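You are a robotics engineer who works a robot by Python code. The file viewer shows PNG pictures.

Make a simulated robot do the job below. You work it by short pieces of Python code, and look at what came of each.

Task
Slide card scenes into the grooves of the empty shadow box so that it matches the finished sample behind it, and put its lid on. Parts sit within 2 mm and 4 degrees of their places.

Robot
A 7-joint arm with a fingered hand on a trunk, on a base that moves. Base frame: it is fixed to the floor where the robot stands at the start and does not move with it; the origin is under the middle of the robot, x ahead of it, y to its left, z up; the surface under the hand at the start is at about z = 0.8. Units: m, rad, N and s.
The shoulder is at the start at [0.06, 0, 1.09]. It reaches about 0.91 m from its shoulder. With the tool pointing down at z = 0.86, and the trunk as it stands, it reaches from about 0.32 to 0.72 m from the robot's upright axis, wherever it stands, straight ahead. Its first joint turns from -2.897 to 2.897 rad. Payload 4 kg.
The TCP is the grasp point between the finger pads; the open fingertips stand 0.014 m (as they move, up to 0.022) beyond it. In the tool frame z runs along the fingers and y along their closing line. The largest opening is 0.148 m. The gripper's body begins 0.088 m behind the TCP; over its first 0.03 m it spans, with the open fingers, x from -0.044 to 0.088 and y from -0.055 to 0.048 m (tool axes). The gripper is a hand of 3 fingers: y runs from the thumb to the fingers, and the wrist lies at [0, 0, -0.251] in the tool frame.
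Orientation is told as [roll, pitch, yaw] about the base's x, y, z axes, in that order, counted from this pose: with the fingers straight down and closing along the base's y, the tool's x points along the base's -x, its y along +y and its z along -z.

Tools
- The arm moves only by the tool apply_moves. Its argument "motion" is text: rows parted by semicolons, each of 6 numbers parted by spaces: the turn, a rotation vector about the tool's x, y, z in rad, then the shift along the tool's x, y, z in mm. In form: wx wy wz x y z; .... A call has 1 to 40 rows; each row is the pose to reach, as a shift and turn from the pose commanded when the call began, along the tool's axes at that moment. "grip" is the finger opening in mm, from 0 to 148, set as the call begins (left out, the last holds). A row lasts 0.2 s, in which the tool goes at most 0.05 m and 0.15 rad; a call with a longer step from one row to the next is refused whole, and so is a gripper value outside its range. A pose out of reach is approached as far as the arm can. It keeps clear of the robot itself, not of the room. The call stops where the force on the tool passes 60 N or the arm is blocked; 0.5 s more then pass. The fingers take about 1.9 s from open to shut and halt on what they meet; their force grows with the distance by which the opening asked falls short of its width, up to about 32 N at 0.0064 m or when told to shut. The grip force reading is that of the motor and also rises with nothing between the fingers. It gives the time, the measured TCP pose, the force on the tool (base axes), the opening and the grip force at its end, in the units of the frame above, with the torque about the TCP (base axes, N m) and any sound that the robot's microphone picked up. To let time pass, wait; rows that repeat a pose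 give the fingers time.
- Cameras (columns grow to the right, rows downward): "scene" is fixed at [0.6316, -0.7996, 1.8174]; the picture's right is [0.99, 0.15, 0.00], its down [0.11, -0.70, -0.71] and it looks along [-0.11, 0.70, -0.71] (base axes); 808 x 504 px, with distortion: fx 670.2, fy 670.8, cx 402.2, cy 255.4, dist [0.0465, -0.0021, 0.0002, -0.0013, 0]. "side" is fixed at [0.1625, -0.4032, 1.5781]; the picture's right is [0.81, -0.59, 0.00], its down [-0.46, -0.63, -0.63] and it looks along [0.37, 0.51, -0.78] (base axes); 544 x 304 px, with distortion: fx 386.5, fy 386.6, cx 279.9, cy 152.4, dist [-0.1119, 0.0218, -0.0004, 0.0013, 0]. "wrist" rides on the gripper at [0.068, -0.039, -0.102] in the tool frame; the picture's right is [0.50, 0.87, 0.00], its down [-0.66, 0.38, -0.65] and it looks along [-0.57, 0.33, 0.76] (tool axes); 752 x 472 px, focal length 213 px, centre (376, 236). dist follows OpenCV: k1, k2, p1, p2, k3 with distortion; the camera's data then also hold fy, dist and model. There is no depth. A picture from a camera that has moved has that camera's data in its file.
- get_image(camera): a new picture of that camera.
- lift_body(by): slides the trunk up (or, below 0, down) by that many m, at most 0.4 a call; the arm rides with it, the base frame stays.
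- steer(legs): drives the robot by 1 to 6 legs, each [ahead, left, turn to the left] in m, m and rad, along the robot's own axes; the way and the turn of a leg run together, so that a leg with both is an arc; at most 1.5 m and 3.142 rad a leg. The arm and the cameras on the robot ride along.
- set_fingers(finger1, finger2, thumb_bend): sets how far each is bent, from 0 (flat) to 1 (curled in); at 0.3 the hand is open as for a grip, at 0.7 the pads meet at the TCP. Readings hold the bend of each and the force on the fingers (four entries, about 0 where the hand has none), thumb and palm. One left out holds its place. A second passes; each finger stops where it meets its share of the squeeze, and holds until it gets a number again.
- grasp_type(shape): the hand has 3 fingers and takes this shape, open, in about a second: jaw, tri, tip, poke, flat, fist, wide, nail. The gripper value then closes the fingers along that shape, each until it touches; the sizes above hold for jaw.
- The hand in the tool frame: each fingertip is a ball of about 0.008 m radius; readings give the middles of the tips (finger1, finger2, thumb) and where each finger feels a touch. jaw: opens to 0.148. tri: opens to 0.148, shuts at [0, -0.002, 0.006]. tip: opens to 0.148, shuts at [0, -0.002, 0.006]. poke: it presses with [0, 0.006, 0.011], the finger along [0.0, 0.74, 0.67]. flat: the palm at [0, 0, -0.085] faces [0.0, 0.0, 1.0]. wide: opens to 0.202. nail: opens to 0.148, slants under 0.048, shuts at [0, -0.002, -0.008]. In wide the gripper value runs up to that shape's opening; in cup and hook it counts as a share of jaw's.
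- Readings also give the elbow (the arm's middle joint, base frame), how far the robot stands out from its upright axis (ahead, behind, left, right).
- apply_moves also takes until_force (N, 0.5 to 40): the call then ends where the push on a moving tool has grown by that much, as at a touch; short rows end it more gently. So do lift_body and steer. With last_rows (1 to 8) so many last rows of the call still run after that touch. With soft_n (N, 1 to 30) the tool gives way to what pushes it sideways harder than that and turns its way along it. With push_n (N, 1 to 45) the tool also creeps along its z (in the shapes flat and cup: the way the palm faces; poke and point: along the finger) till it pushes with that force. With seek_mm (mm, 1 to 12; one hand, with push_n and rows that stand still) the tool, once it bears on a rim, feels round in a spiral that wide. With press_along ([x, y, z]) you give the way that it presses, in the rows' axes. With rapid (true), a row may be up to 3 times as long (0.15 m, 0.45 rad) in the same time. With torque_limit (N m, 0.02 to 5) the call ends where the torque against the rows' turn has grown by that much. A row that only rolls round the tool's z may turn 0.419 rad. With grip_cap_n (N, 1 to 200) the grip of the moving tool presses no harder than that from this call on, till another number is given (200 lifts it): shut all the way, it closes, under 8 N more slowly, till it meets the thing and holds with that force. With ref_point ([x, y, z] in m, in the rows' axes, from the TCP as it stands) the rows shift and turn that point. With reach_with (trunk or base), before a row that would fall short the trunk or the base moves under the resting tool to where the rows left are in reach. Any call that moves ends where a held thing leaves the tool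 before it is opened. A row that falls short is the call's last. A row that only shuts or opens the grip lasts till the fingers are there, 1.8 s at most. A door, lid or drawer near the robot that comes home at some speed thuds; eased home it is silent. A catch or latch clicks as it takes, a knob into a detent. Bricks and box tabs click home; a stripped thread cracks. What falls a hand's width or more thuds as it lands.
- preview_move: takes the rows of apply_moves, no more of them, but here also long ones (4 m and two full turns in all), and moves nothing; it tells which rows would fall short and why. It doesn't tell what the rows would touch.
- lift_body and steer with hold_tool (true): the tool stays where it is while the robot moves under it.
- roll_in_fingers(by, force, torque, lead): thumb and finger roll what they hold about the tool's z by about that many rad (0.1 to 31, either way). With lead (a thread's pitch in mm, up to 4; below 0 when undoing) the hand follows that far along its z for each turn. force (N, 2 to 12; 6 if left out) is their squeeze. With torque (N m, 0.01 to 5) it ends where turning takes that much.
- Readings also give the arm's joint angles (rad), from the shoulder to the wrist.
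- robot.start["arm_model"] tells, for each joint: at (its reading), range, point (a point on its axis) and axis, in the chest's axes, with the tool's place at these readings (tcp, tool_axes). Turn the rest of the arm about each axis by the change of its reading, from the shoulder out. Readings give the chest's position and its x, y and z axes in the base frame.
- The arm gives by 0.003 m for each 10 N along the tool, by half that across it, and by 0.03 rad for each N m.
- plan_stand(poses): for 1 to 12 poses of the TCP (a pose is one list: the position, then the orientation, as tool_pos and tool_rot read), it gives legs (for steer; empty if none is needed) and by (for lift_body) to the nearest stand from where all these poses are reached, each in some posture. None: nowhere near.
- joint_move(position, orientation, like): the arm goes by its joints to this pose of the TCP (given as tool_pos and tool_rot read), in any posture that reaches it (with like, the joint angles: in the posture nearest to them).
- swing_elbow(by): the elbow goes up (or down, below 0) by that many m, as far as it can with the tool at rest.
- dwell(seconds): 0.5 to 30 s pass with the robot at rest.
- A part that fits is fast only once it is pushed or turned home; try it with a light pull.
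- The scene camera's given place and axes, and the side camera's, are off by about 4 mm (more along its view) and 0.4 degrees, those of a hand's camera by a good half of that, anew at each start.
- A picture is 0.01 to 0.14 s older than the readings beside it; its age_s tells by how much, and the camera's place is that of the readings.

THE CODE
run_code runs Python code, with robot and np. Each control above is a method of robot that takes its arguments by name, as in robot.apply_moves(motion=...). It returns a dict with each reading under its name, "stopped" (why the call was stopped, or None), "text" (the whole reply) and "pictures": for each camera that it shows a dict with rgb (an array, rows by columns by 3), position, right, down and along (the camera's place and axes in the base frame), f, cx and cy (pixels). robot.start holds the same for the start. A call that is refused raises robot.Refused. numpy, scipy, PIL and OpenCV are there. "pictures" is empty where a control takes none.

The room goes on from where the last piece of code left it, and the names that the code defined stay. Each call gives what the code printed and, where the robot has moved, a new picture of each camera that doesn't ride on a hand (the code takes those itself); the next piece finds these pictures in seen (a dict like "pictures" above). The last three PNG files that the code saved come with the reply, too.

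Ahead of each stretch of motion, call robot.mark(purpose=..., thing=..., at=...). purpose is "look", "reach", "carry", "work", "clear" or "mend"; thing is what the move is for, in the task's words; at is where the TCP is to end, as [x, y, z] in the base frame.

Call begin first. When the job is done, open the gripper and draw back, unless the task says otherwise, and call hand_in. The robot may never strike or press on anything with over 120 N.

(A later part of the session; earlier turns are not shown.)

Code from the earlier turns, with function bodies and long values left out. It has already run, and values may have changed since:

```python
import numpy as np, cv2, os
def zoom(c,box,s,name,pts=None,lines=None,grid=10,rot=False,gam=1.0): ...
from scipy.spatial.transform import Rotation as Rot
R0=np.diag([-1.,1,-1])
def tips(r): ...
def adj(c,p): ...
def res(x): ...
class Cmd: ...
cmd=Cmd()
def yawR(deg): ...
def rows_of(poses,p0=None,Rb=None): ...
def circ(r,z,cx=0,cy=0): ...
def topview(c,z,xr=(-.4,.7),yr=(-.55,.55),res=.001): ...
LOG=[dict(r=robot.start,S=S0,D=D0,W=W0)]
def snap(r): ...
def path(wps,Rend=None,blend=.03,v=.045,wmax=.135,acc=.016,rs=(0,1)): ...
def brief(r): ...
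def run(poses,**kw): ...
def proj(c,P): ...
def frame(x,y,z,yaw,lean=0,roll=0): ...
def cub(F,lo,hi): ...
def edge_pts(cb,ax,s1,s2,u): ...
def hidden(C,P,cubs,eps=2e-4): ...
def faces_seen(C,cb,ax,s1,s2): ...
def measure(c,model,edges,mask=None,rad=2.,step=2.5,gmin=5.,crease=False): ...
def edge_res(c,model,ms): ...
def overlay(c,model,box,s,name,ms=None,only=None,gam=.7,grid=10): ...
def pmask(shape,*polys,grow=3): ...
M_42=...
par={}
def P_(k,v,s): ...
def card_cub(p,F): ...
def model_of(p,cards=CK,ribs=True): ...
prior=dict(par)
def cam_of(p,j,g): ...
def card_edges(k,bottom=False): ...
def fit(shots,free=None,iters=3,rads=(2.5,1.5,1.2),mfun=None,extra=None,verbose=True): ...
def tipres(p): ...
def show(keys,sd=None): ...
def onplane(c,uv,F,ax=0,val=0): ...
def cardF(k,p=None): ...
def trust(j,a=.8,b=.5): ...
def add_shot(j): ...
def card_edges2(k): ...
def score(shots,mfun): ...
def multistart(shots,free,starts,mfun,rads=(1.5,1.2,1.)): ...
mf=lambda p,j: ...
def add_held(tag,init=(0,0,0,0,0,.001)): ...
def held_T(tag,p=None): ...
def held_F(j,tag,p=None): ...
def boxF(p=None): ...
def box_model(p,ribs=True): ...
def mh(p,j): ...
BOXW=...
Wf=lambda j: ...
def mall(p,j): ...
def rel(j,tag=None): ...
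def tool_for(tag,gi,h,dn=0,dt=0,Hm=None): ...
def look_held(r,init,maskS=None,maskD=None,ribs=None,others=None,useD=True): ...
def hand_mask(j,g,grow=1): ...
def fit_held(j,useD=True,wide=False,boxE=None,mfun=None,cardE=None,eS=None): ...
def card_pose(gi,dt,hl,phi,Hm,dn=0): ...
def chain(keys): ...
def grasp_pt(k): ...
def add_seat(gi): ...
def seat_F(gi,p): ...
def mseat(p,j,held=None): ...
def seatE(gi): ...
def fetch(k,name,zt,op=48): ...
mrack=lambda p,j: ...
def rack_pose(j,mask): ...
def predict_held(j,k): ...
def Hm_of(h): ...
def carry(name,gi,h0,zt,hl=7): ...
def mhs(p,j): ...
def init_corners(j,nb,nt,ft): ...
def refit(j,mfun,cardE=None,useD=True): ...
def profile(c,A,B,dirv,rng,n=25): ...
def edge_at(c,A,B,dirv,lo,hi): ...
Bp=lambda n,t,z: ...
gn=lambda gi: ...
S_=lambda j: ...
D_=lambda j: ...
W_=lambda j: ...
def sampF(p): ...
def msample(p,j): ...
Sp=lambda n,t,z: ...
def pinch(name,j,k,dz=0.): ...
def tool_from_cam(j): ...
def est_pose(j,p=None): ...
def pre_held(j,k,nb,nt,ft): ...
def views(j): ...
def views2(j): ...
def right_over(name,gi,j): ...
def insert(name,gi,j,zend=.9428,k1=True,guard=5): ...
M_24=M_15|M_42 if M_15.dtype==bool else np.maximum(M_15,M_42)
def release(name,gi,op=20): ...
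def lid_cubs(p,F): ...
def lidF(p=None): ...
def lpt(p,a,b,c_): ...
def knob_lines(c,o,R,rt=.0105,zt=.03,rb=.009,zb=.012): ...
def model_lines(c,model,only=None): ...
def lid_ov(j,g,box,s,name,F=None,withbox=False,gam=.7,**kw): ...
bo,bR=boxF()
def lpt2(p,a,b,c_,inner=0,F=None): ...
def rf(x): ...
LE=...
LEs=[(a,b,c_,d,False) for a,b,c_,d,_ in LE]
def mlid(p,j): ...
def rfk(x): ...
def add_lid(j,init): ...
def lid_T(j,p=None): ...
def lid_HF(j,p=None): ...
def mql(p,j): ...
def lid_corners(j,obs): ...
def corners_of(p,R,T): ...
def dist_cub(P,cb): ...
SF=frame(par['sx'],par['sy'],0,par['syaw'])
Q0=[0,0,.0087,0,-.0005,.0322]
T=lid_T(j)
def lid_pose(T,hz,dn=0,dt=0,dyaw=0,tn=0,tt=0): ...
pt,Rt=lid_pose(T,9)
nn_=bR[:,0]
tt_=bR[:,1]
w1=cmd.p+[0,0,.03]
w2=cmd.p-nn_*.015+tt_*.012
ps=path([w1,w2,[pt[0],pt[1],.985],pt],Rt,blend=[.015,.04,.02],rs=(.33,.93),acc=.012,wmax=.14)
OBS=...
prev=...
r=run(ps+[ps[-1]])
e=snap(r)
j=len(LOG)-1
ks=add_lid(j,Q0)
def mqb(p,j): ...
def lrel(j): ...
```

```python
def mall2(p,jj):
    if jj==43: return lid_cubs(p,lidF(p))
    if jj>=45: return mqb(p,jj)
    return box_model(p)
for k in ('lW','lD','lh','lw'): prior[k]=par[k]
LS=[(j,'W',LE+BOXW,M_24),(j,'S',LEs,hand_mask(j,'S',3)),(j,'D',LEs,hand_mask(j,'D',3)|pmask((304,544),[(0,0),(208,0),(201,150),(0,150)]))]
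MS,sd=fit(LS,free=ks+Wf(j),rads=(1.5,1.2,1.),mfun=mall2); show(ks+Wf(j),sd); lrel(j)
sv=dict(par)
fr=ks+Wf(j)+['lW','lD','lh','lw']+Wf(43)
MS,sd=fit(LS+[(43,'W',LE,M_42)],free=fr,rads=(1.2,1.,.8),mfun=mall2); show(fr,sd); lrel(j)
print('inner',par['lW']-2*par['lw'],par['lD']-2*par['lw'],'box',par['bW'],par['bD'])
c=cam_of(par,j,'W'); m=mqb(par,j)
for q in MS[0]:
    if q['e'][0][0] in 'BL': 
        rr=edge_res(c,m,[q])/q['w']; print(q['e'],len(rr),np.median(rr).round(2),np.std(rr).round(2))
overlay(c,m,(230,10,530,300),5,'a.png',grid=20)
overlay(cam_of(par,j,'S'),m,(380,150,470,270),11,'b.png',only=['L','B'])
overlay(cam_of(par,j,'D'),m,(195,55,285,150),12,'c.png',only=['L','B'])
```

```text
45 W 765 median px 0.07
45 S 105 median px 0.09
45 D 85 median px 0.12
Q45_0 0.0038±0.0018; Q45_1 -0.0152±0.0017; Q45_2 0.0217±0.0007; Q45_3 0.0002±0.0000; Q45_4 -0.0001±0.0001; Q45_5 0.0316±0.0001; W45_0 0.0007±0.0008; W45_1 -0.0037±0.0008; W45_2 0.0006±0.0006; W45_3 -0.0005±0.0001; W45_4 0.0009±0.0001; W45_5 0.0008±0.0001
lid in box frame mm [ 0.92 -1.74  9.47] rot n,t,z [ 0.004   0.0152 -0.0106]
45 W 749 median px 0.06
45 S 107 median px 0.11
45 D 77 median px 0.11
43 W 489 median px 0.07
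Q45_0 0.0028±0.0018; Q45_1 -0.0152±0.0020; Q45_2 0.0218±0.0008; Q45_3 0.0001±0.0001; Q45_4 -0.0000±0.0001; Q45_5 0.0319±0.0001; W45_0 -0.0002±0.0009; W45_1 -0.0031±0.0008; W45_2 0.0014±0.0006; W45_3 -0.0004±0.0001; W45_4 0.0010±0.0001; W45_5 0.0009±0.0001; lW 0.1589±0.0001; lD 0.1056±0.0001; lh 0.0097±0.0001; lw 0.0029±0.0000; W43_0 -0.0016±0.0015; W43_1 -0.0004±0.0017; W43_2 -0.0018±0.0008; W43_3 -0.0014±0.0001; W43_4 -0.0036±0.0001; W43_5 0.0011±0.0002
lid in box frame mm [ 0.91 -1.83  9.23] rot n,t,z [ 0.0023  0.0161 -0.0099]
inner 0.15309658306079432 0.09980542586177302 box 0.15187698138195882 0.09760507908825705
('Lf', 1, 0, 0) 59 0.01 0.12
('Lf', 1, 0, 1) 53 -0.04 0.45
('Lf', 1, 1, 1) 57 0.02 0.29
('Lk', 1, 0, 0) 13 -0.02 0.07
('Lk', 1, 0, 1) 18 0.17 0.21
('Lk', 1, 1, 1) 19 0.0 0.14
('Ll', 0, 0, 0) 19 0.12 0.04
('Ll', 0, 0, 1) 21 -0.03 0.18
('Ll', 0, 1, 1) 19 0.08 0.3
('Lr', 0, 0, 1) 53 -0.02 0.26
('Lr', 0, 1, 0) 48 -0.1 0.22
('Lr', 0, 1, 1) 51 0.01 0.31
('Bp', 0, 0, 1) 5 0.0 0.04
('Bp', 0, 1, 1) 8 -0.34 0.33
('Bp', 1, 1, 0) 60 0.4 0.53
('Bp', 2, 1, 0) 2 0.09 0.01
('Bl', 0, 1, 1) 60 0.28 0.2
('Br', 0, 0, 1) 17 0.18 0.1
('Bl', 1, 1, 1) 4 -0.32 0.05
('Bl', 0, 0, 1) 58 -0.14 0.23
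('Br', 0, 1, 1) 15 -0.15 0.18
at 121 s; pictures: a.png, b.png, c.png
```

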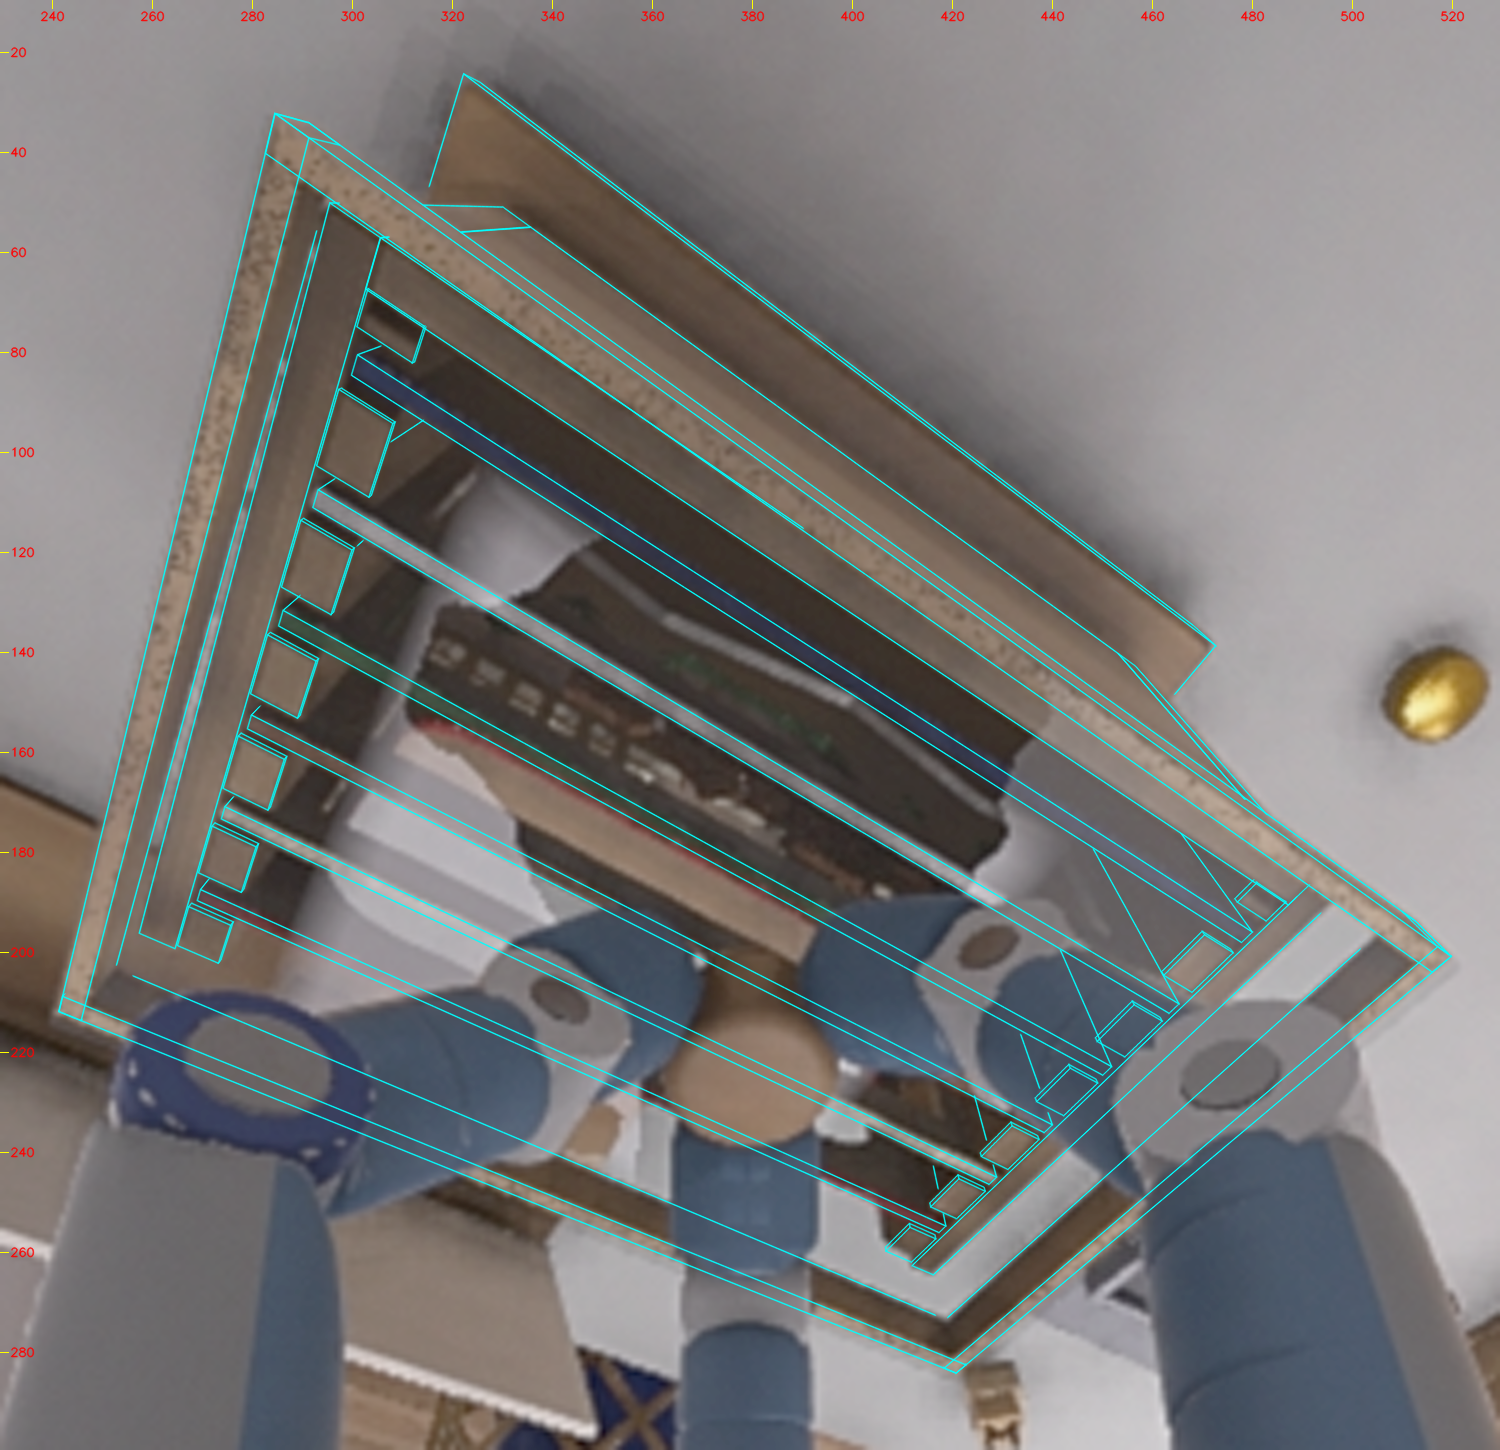

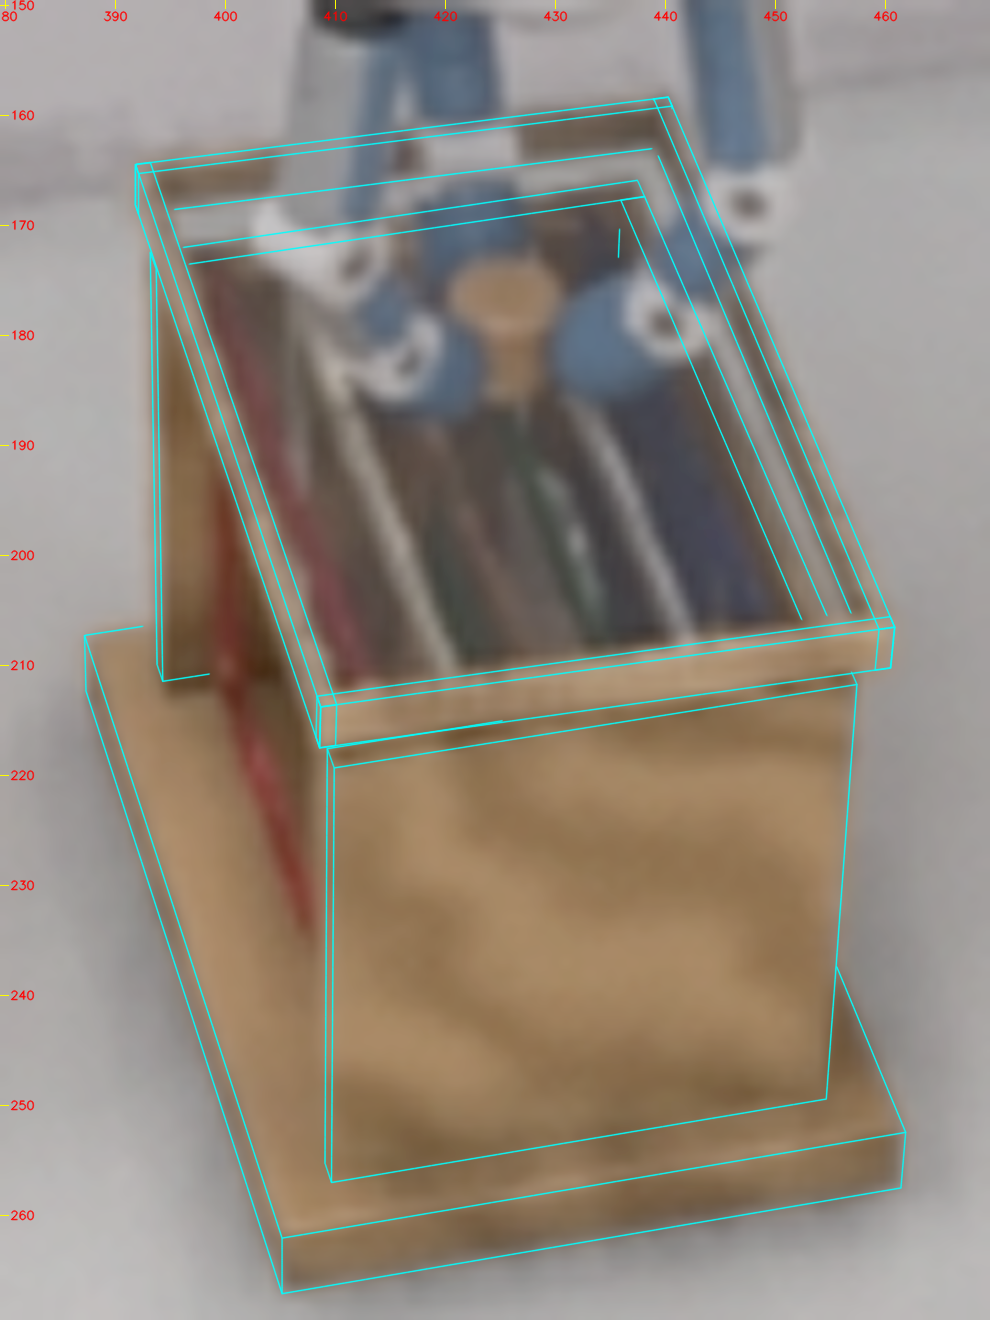

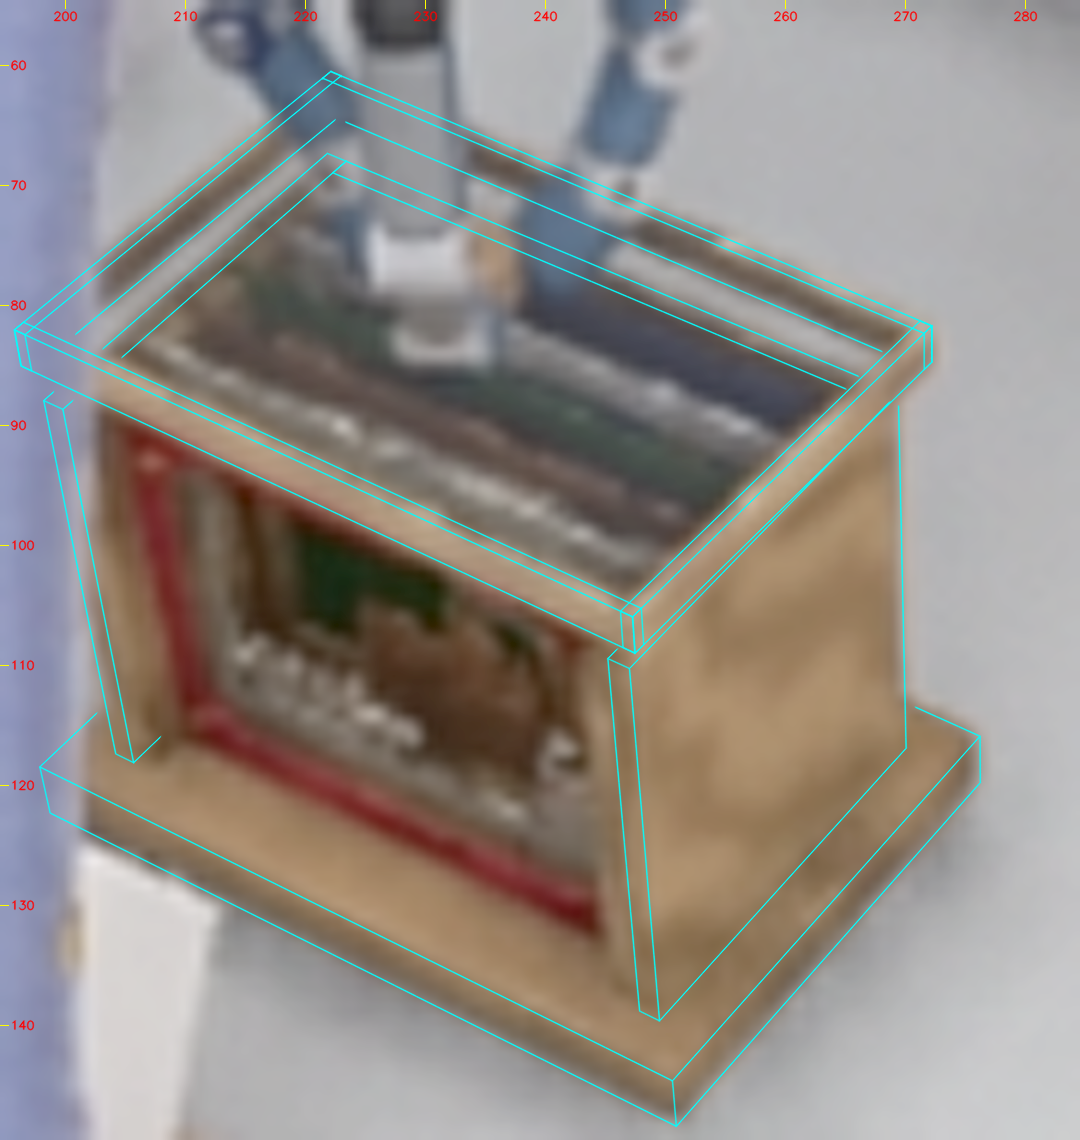

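```python
trust(j,1.,.7); T=lid_T(j)
pt,Rt=lid_pose(T,2.2); print((pt-cmd.p)*1000,Rot.from_matrix(Rt@cmd.R.T).as_rotvec())
robot.mark(purpose='carry',thing='lid',at=[float(v) for v in pt])
ps=chain([((pt+[0,0,.002],Rt),2),((pt,Rt),2)])
r=run(ps); brief(r)
def look_lid(r,q0):
    e=snap(r); j=len(LOG)-1; add_shot(j); ks=add_lid(j,q0)
    MS,sd,s=multistart([(j,'W',BOXW,M_24)],Wf(j),[{Wf(j)[4]:a,Wf(j)[3]:b,Wf(j)[5]:c_} for a in(-.001,0,.001) for b in(-.001,0,.001) for c_ in(0,.001)],mqb,rads=(2.5,1.5,1.))
    LS=[(j,'W',LE+BOXW,M_24),(j,'S',LEs,hand_mask(j,'S',3)),(j,'D',LEs,hand_mask(j,'D',3)|pmask((304,544),[(0,0),(210,0),(203,150),(0,150)]))]
    MS,sd=fit(LS,free=ks+Wf(j),rads=(1.5,1.2,1.),mfun=mall2); show(ks+Wf(j)); lrel(j)
    p,R=est_pose(j); print('est-cmd mm',(p-cmd.p)*1000,'rot',Rot.from_matrix(R@cmd.R.T).as_rotvec())
    m=mqb(par,j); overlay(cam_of(par,j,'W'),m,(230,10,530,300),5,'a.png',grid=20)
    zoom(e['W'],(230,20,350,225),7,'b.png',gam=.7); zoom(e['W'],(400,160,530,295),10,'c.png',gam=.7)
    return j
qv=lambda j:[par['Q%d_%d'%(j,i)] for i in range(6)]
j=look_lid(r,qv(j))
```

```text
[-2.0227  1.2406 -7.0351] [ 0.0036 -0.0156  0.0109]
{'stopped': None, 't': 122.3, 'tool_pos': [0.5045, 0.2673, 0.9571], 'tool_rot': [0.002, 0.011, -2.743], 'ft_force': [-0.1, 0.1, -0.3], 'moment': [-0.01, -0.04, -0.02], 'grip_width': 0.0178, 'finger_force': 20.4, 'finger forces': [19.5, 16.3, 0.0, 0.1, 18.0, 0.0], 'fingertips': [[0.0142, 0.0073, 0.0059], [-0.0129, 0.0059, 0.005], [0.0007, -0.0161, 0.0047]], 'joint angles': [-0.248, 0.52, 0.148, 1.667, -0.099, 0.951, 2.11]}
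cmd [0.5057 0.265  0.958 ] [ 0.003   0.0152 -2.7398] err mm [-1.2159  2.2751 -0.9056]
46 W 757 median px 0.07
46 S 103 median px 0.09
46 D 76 median px 0.12
Q46_0 0.0037; Q46_1 -0.0167; Q46_2 0.0016; Q46_3 0.0002; Q46_4 0.0000; Q46_5 0.0317; W46_0 -0.0004; W46_1 -0.0042; W46_2 -0.0005; W46_3 0.0009; W46_4 -0.0001; W46_5 0.0005
lid in box frame mm [-0.12  0.89  3.05] rot n,t,z [ 0.0001 -0.0003  0.0174]
est-cmd mm [-0.5939  0.7927  0.6968] rot [ 0.0001 -0.0019 -0.0028]
at 122 s; pictures: scene, side, a.png, b.png, c.png
```

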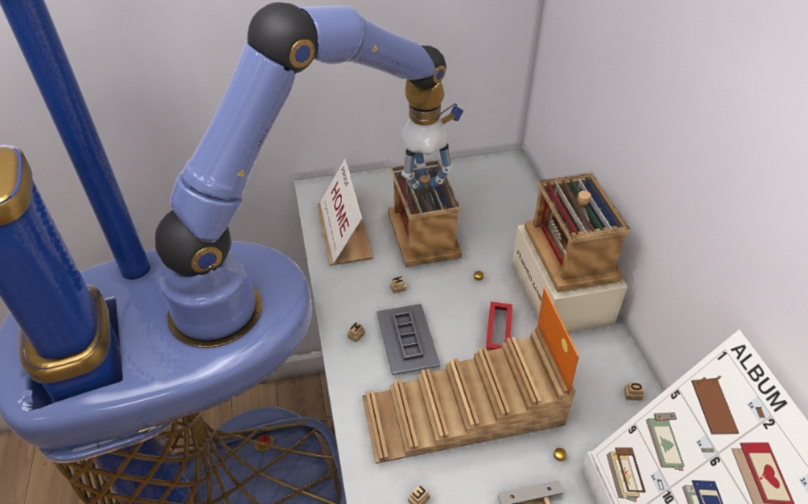

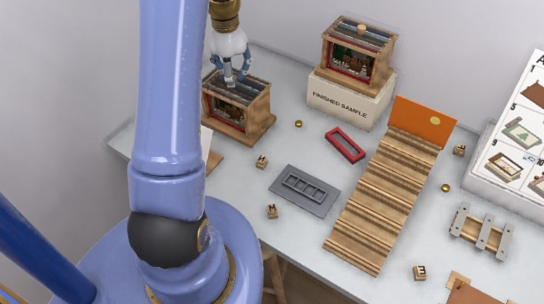

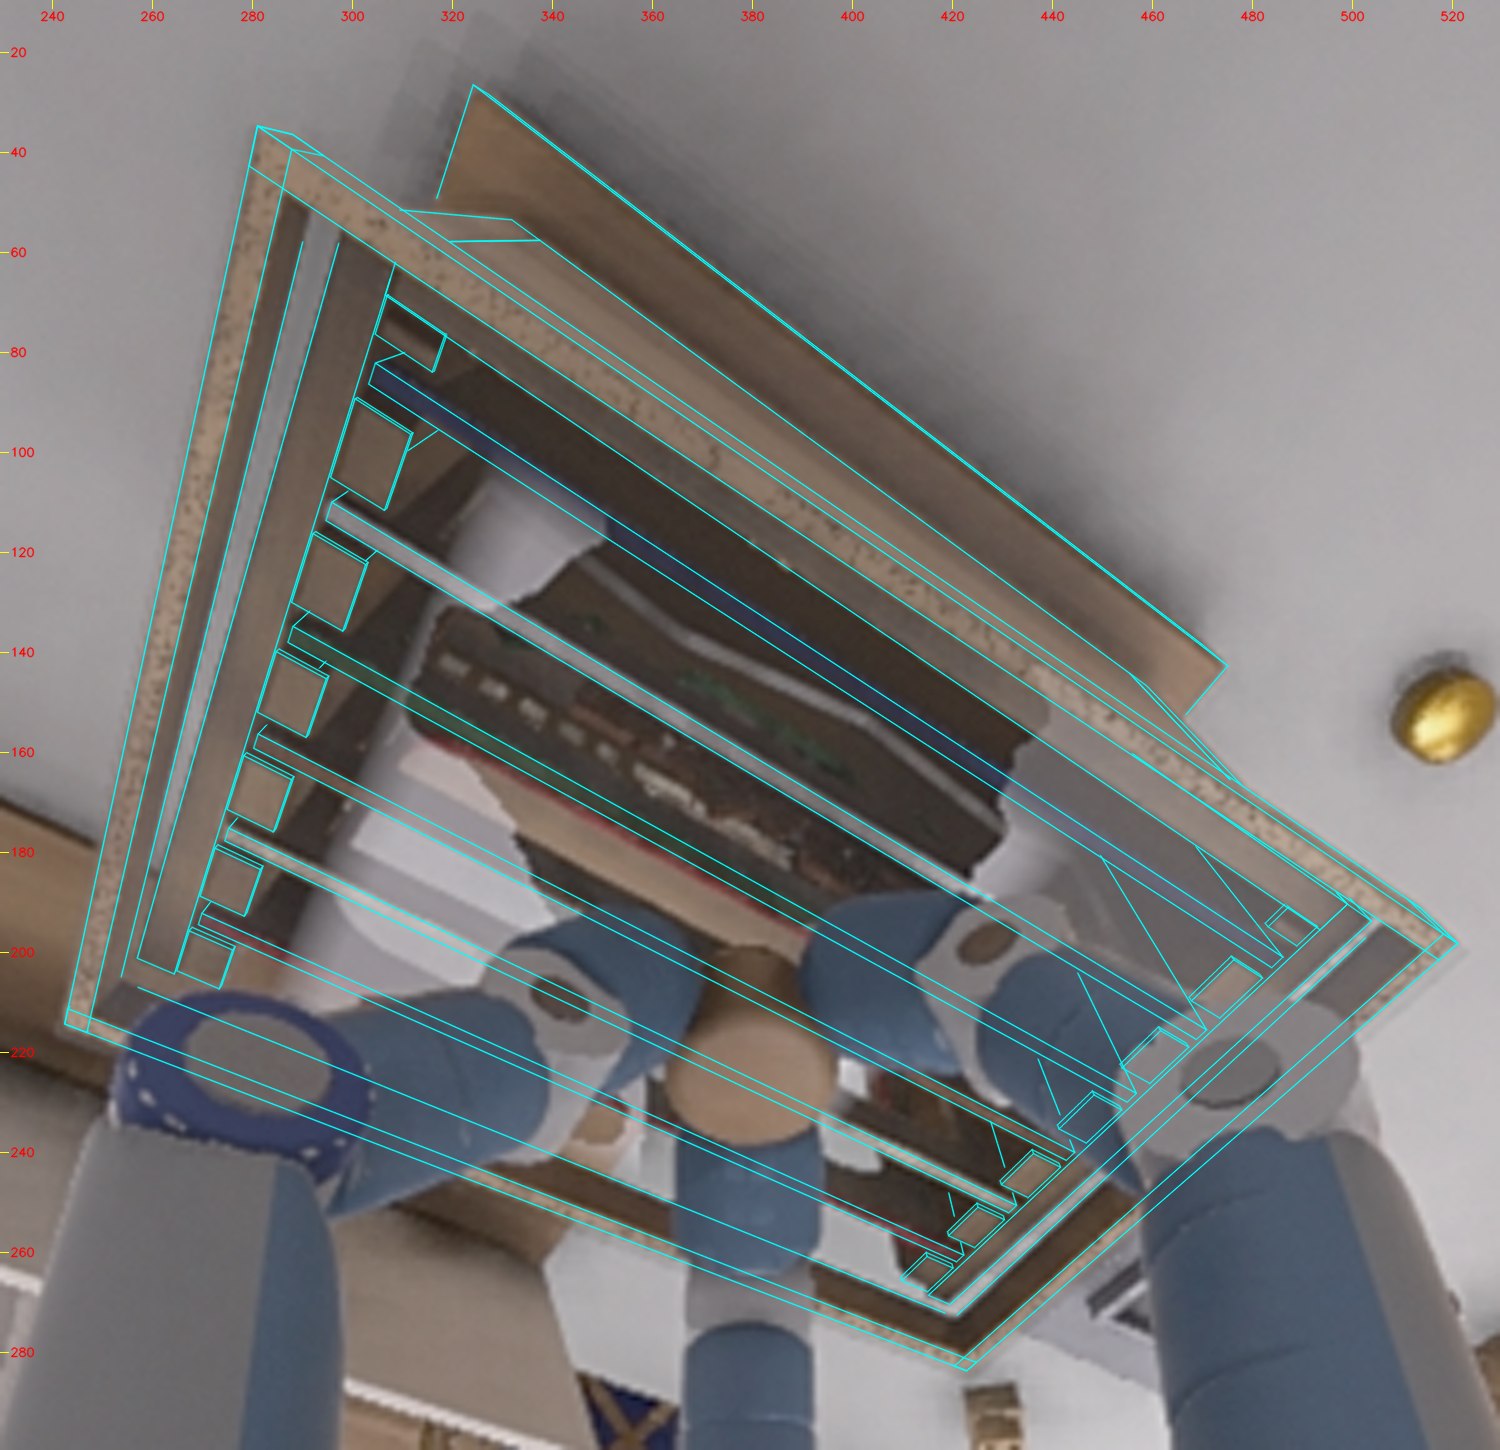

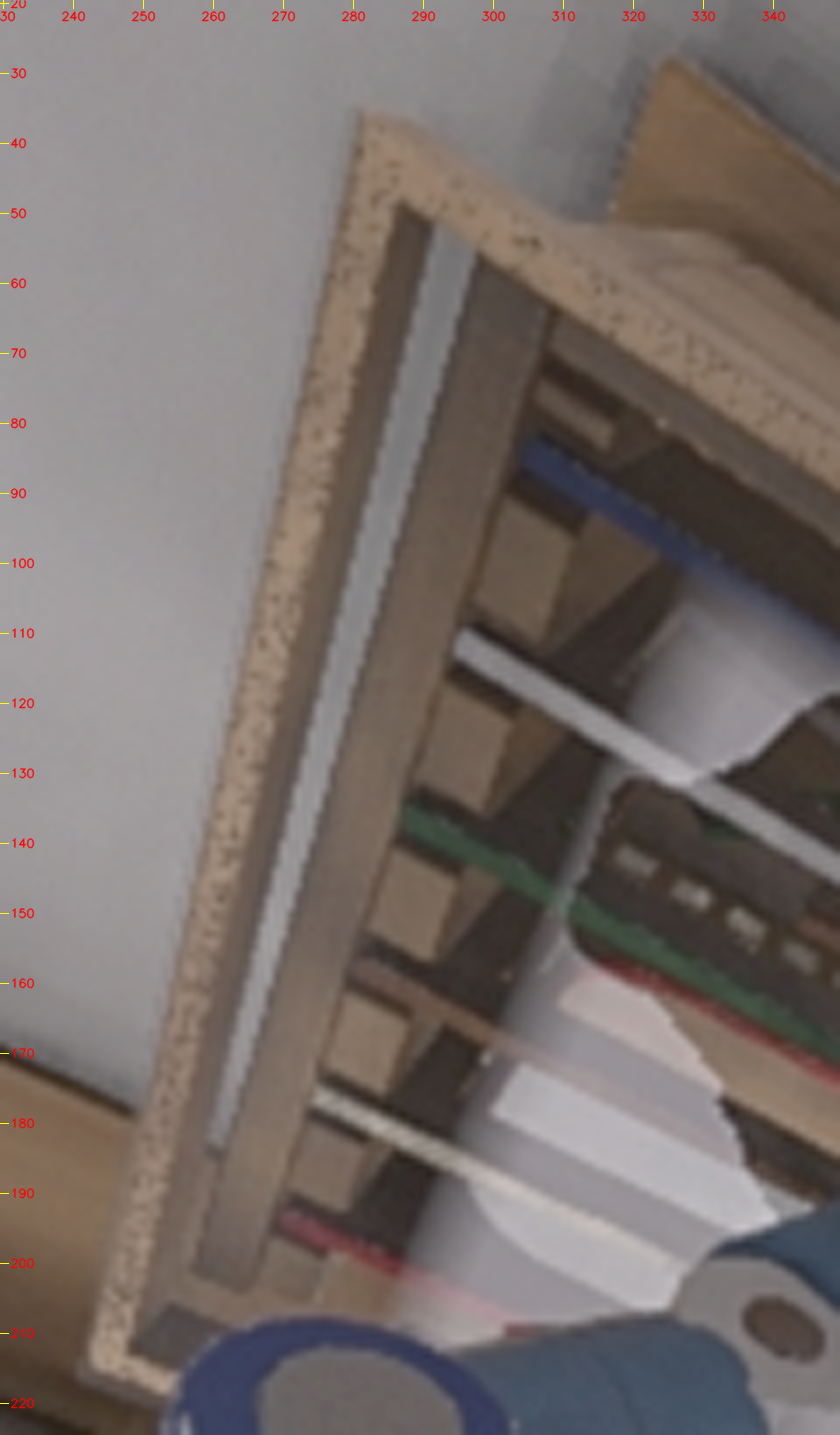

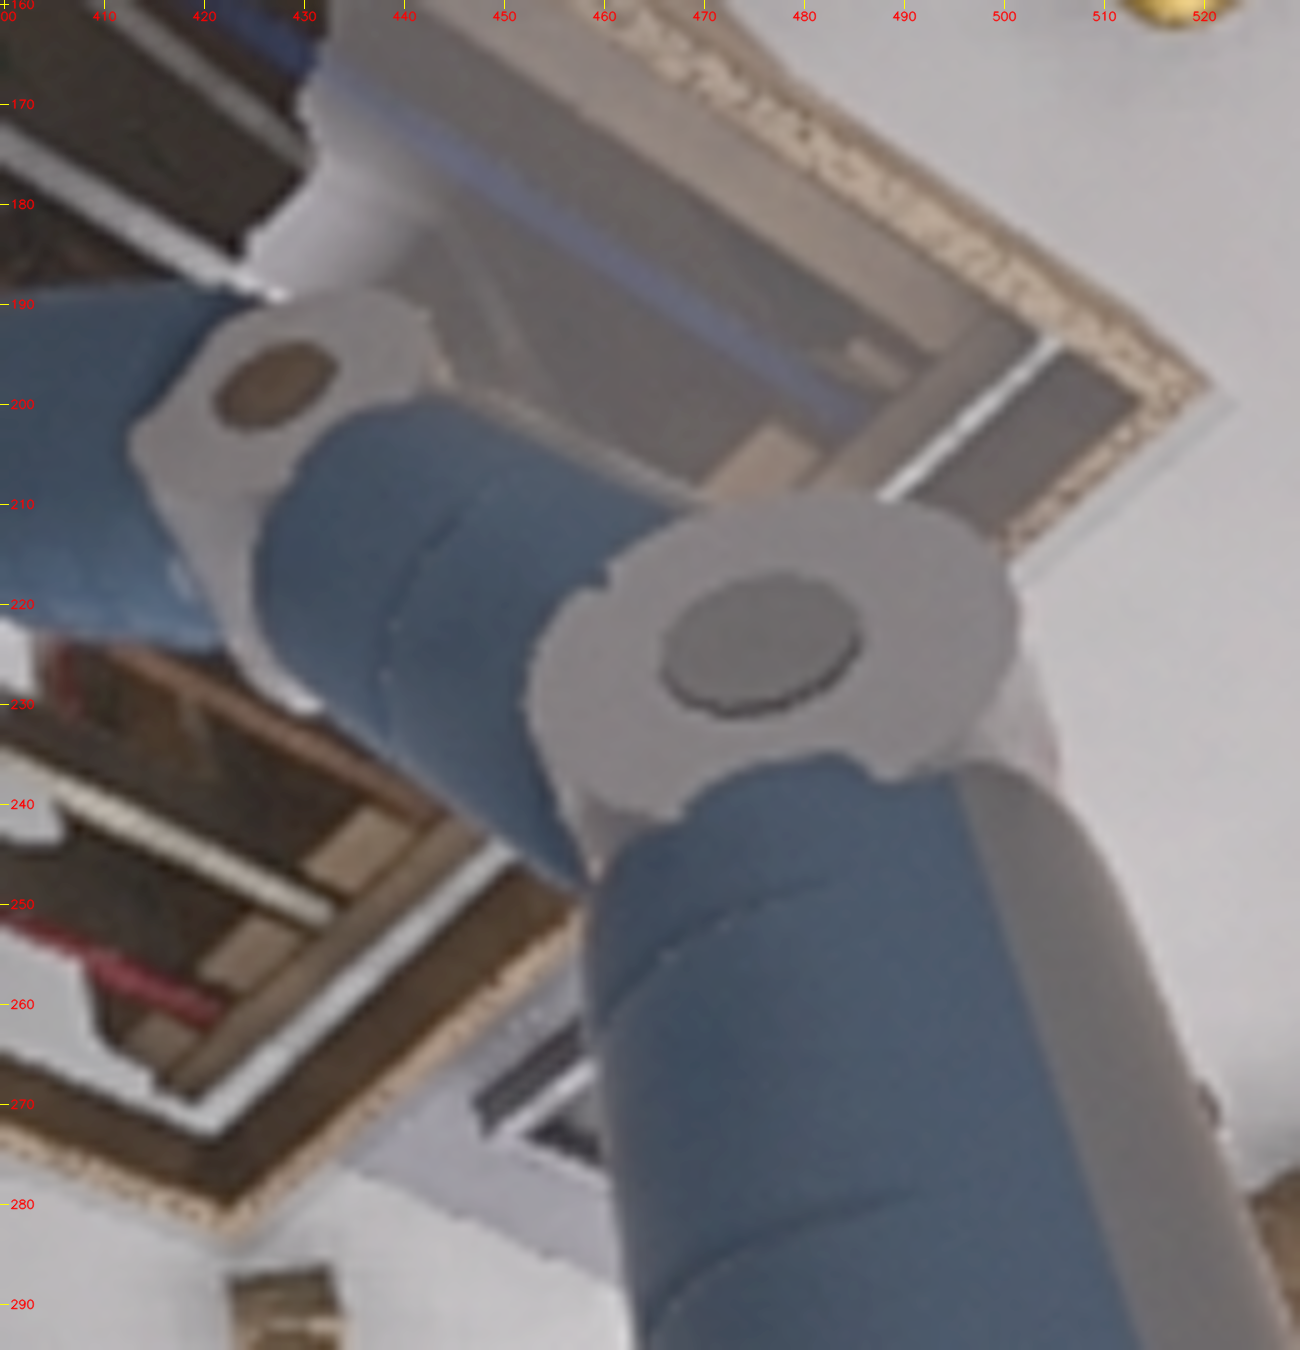

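```python
j=look_lid(r,qv(j))
```

```text
47 W 760 median px 0.06
47 S 103 median px 0.10
47 D 77 median px 0.12
Q47_0 0.0032; Q47_1 -0.0180; Q47_2 0.0008; Q47_3 0.0002; Q47_4 -0.0000; Q47_5 0.0318; W47_0 -0.0002; W47_1 -0.0043; W47_2 -0.0005; W47_3 0.0009; W47_4 -0.0001; W47_5 0.0005
lid in box frame mm [-0.1   0.91  3.  ] rot n,t,z [-0.0003  0.0008  0.0182]
est-cmd mm [-0.6037  0.7814  0.6882] rot [ 0.0003 -0.002  -0.0028]
at 122 s; pictures: a.png, b.png, c.png
```

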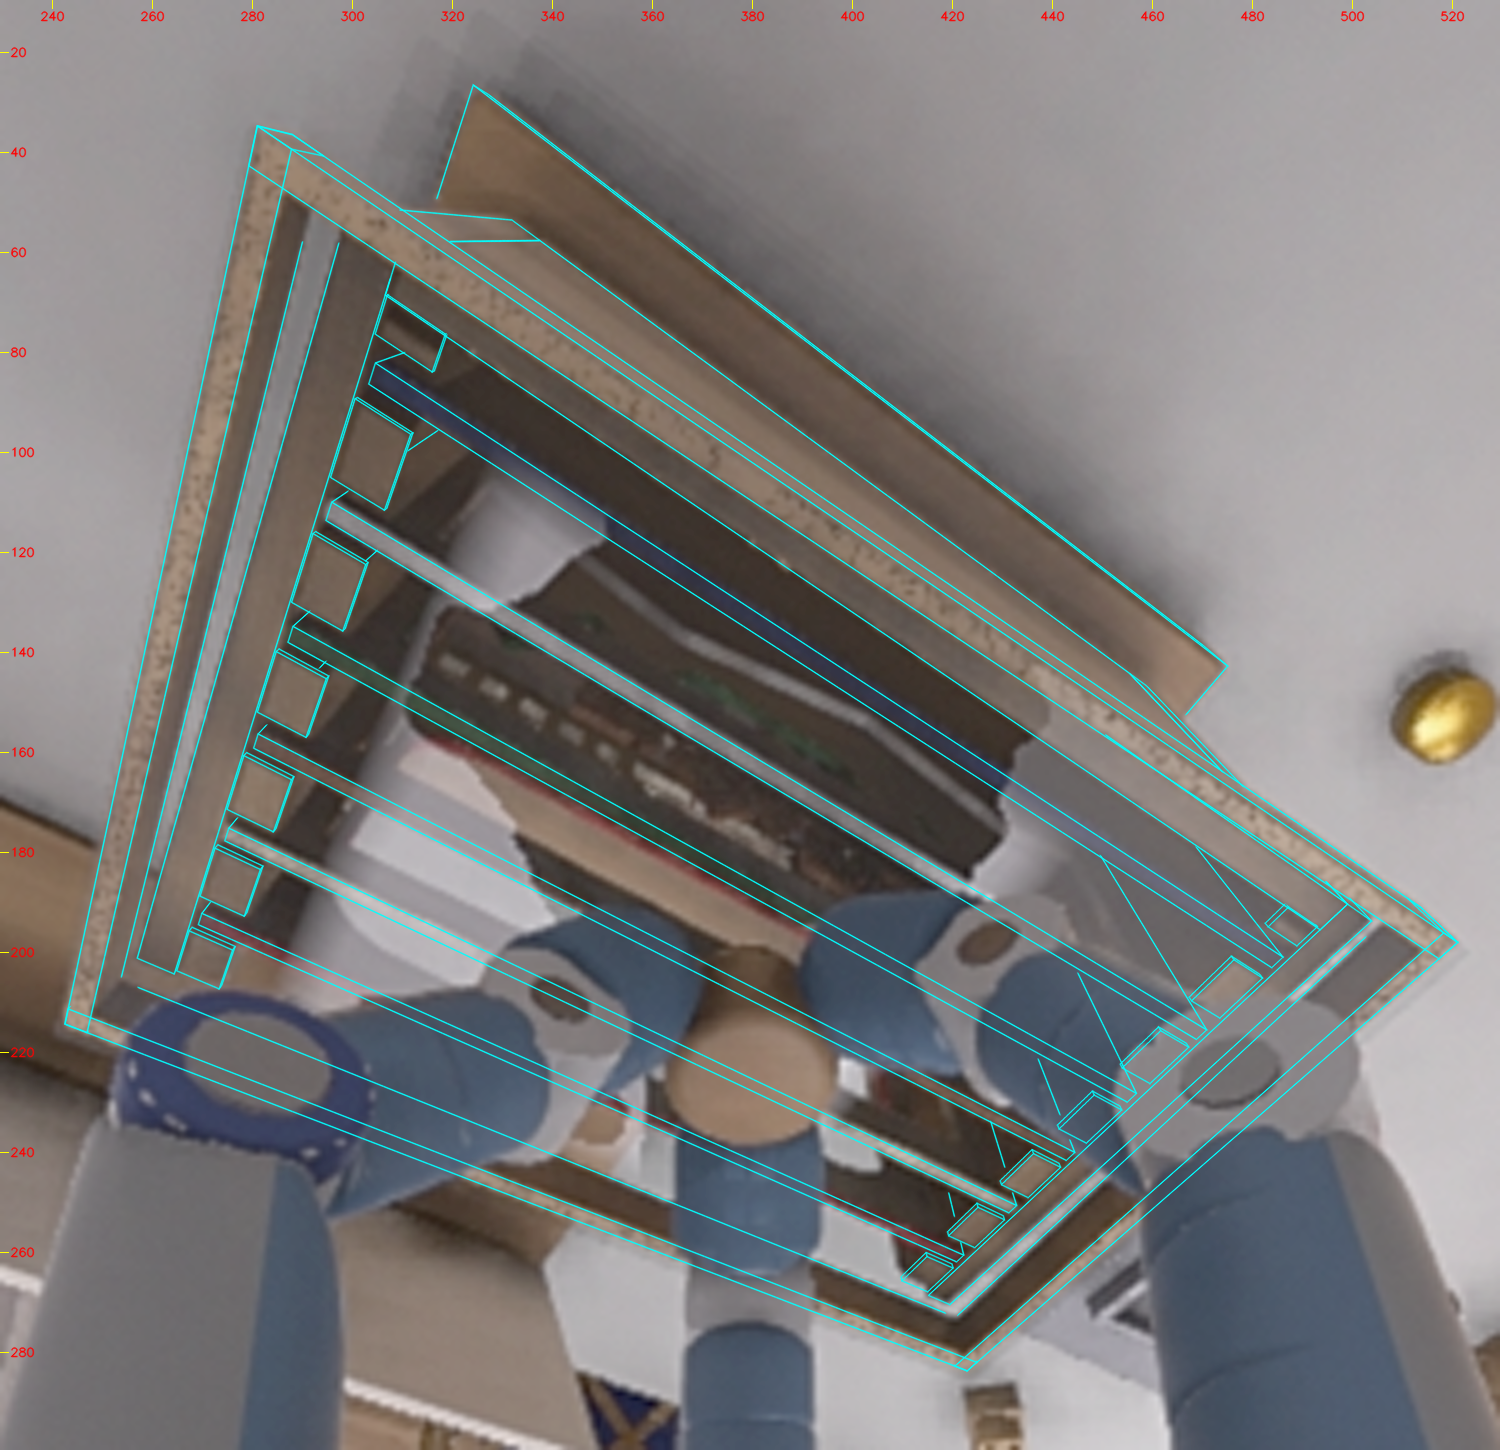

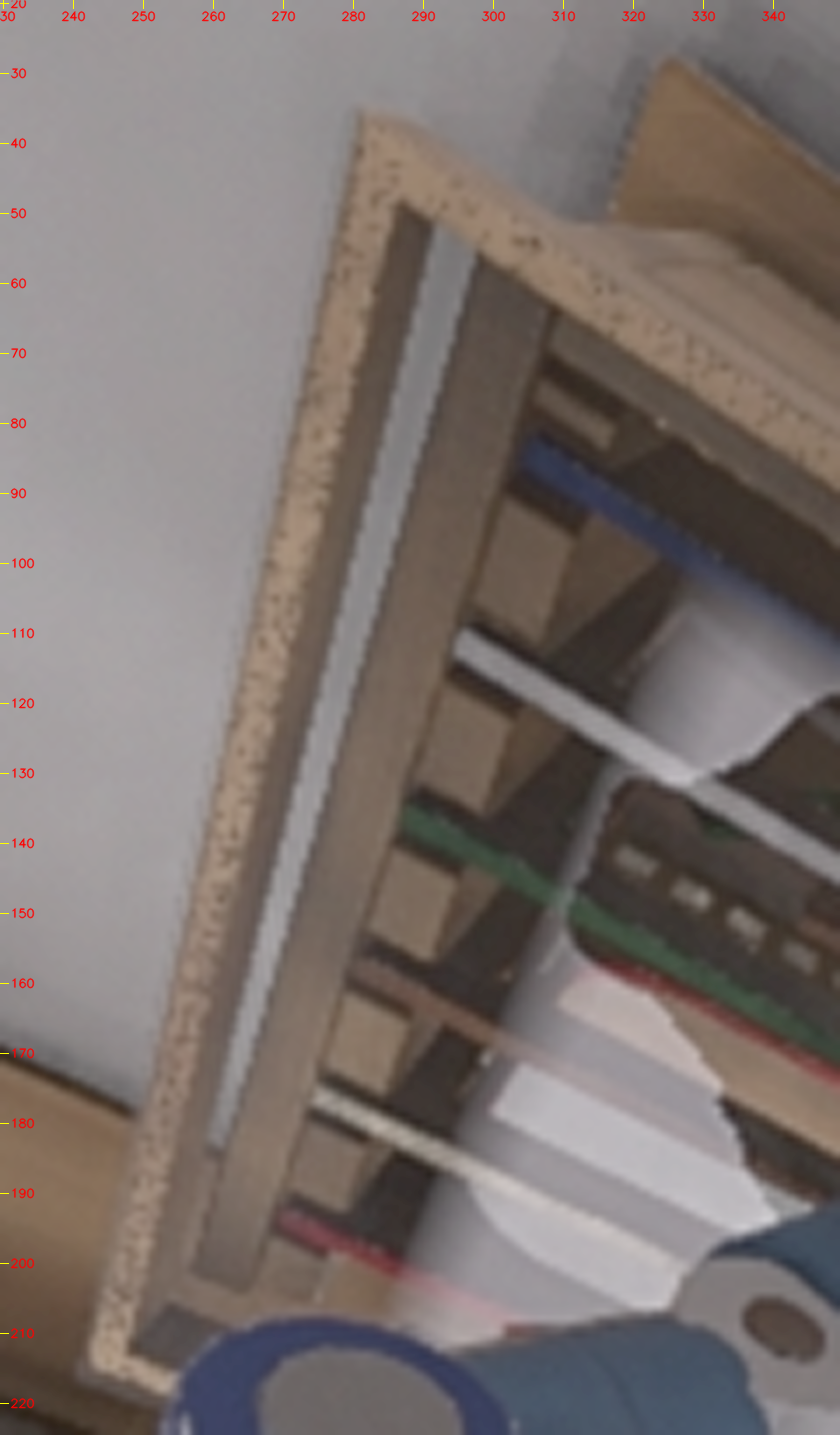

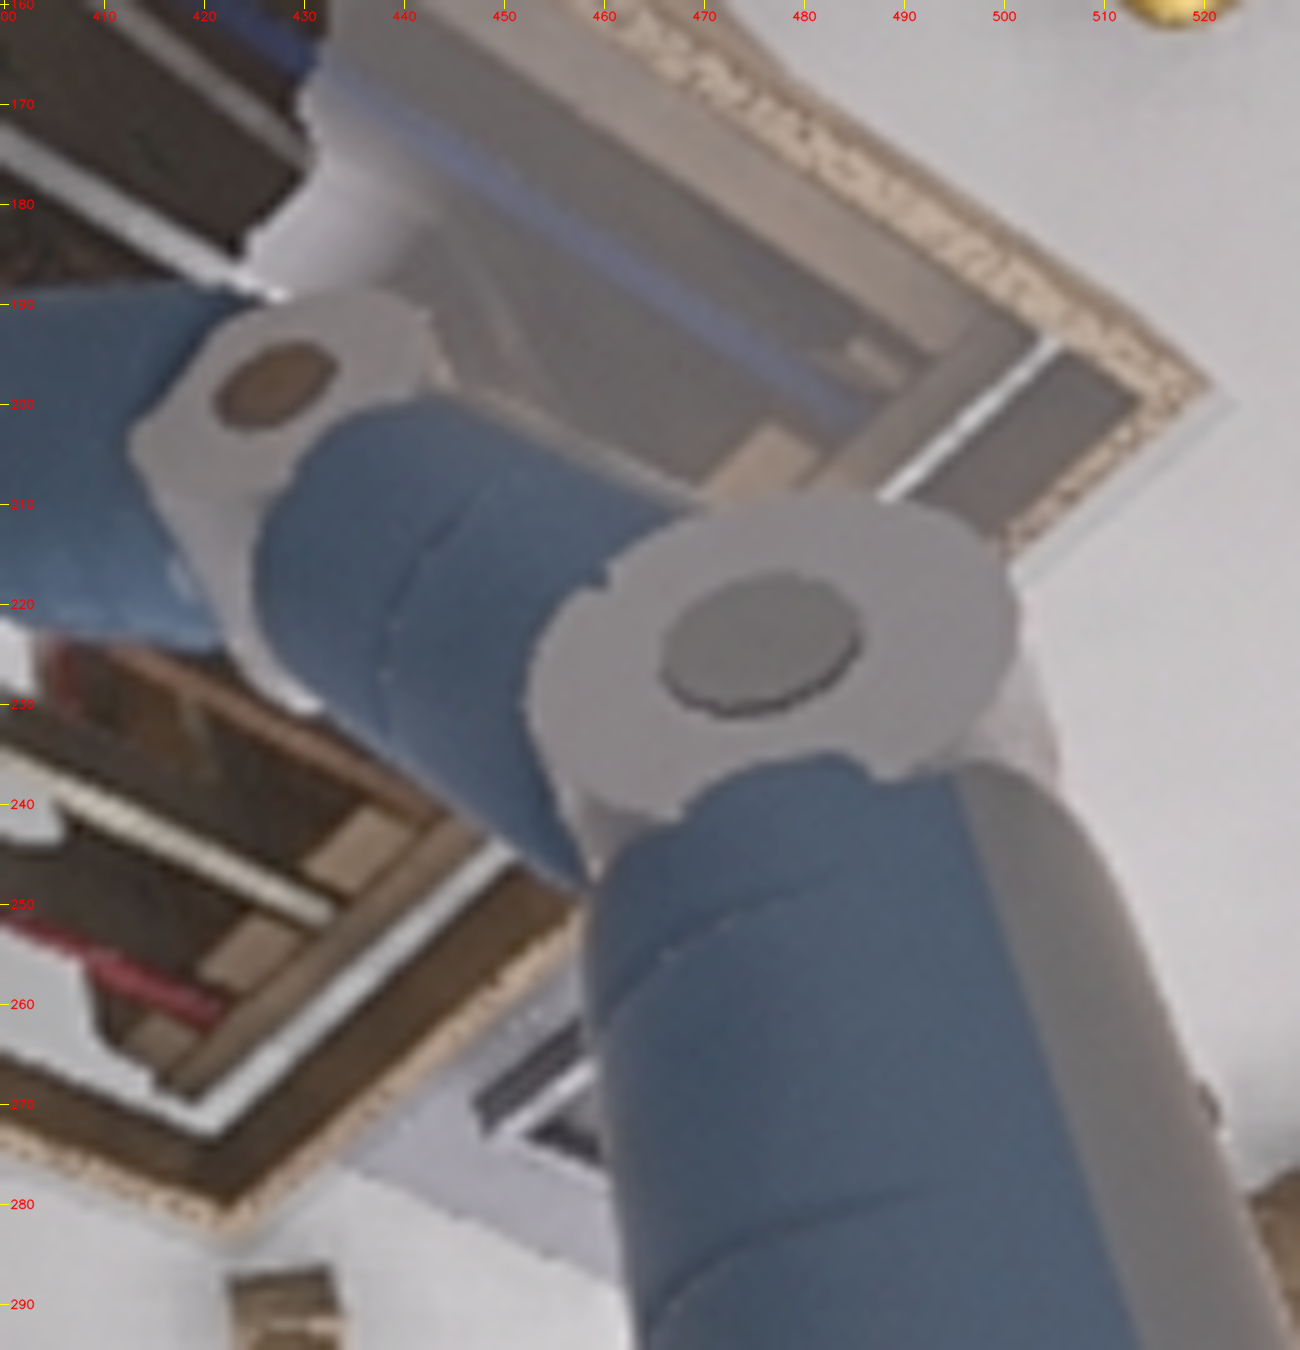

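```python
trust(j,1.,1.); T=lid_T(j)
pt,Rt=lid_pose(T,1.2,dyaw=.002); print((pt-cmd.p)*1000,Rot.from_matrix(Rt@cmd.R.T).as_rotvec())
robot.mark(purpose='carry',thing='lid',at=[float(v) for v in pt])
r=run(chain([((pt,Rt),3)])); brief(r)
j=look_lid(r,qv(j))
```

```text
[ 0.4027 -0.8119 -1.7994] [ 0.0006 -0.0007 -0.0162]
{'stopped': None, 't': 123.4, 'tool_pos': [0.5047, 0.2654, 0.9563], 'tool_rot': [0.003, 0.012, -2.761], 'ft_force': [-0.1, -0.6, -0.7], 'moment': [0.04, 0.04, 0.0], 'grip_width': 0.0178, 'finger_force': 20.6, 'finger forces': [19.4, 16.4, 0.1, 0.0, 17.7, 0.0], 'fingertips': [[0.0142, 0.0073, 0.0059], [-0.0129, 0.0059, 0.005], [0.0007, -0.0161, 0.0047]], 'joint angles': [-0.25, 0.522, 0.143, 1.669, -0.098, 0.948, 2.124]}
cmd [0.5055 0.265  0.9569] [ 0.0032  0.018  -2.7589] err mm [-0.8148  0.4055 -0.5944]
48 W 759 median px 0.10
48 S 107 median px 0.08
48 D 75 median px 0.13
Q48_0 -0.0029; Q48_1 -0.0153; Q48_2 0.0021; Q48_3 -0.0000; Q48_4 -0.0001; Q48_5 0.0322; W48_0 -0.0007; W48_1 -0.0023; W48_2 0.0009; W48_3 0.0014; W48_4 0.0006; W48_5 0.0011
lid in box frame mm [-0.03  0.22  0.9 ] rot n,t,z [-0.0072 -0.0007  0.0007]
est-cmd mm [0.1509 0.2622 0.1567] rot [-0.0017  0.0014  0.0001]
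at 123 s; pictures: scene, side, a.png, b.png, c.png
```

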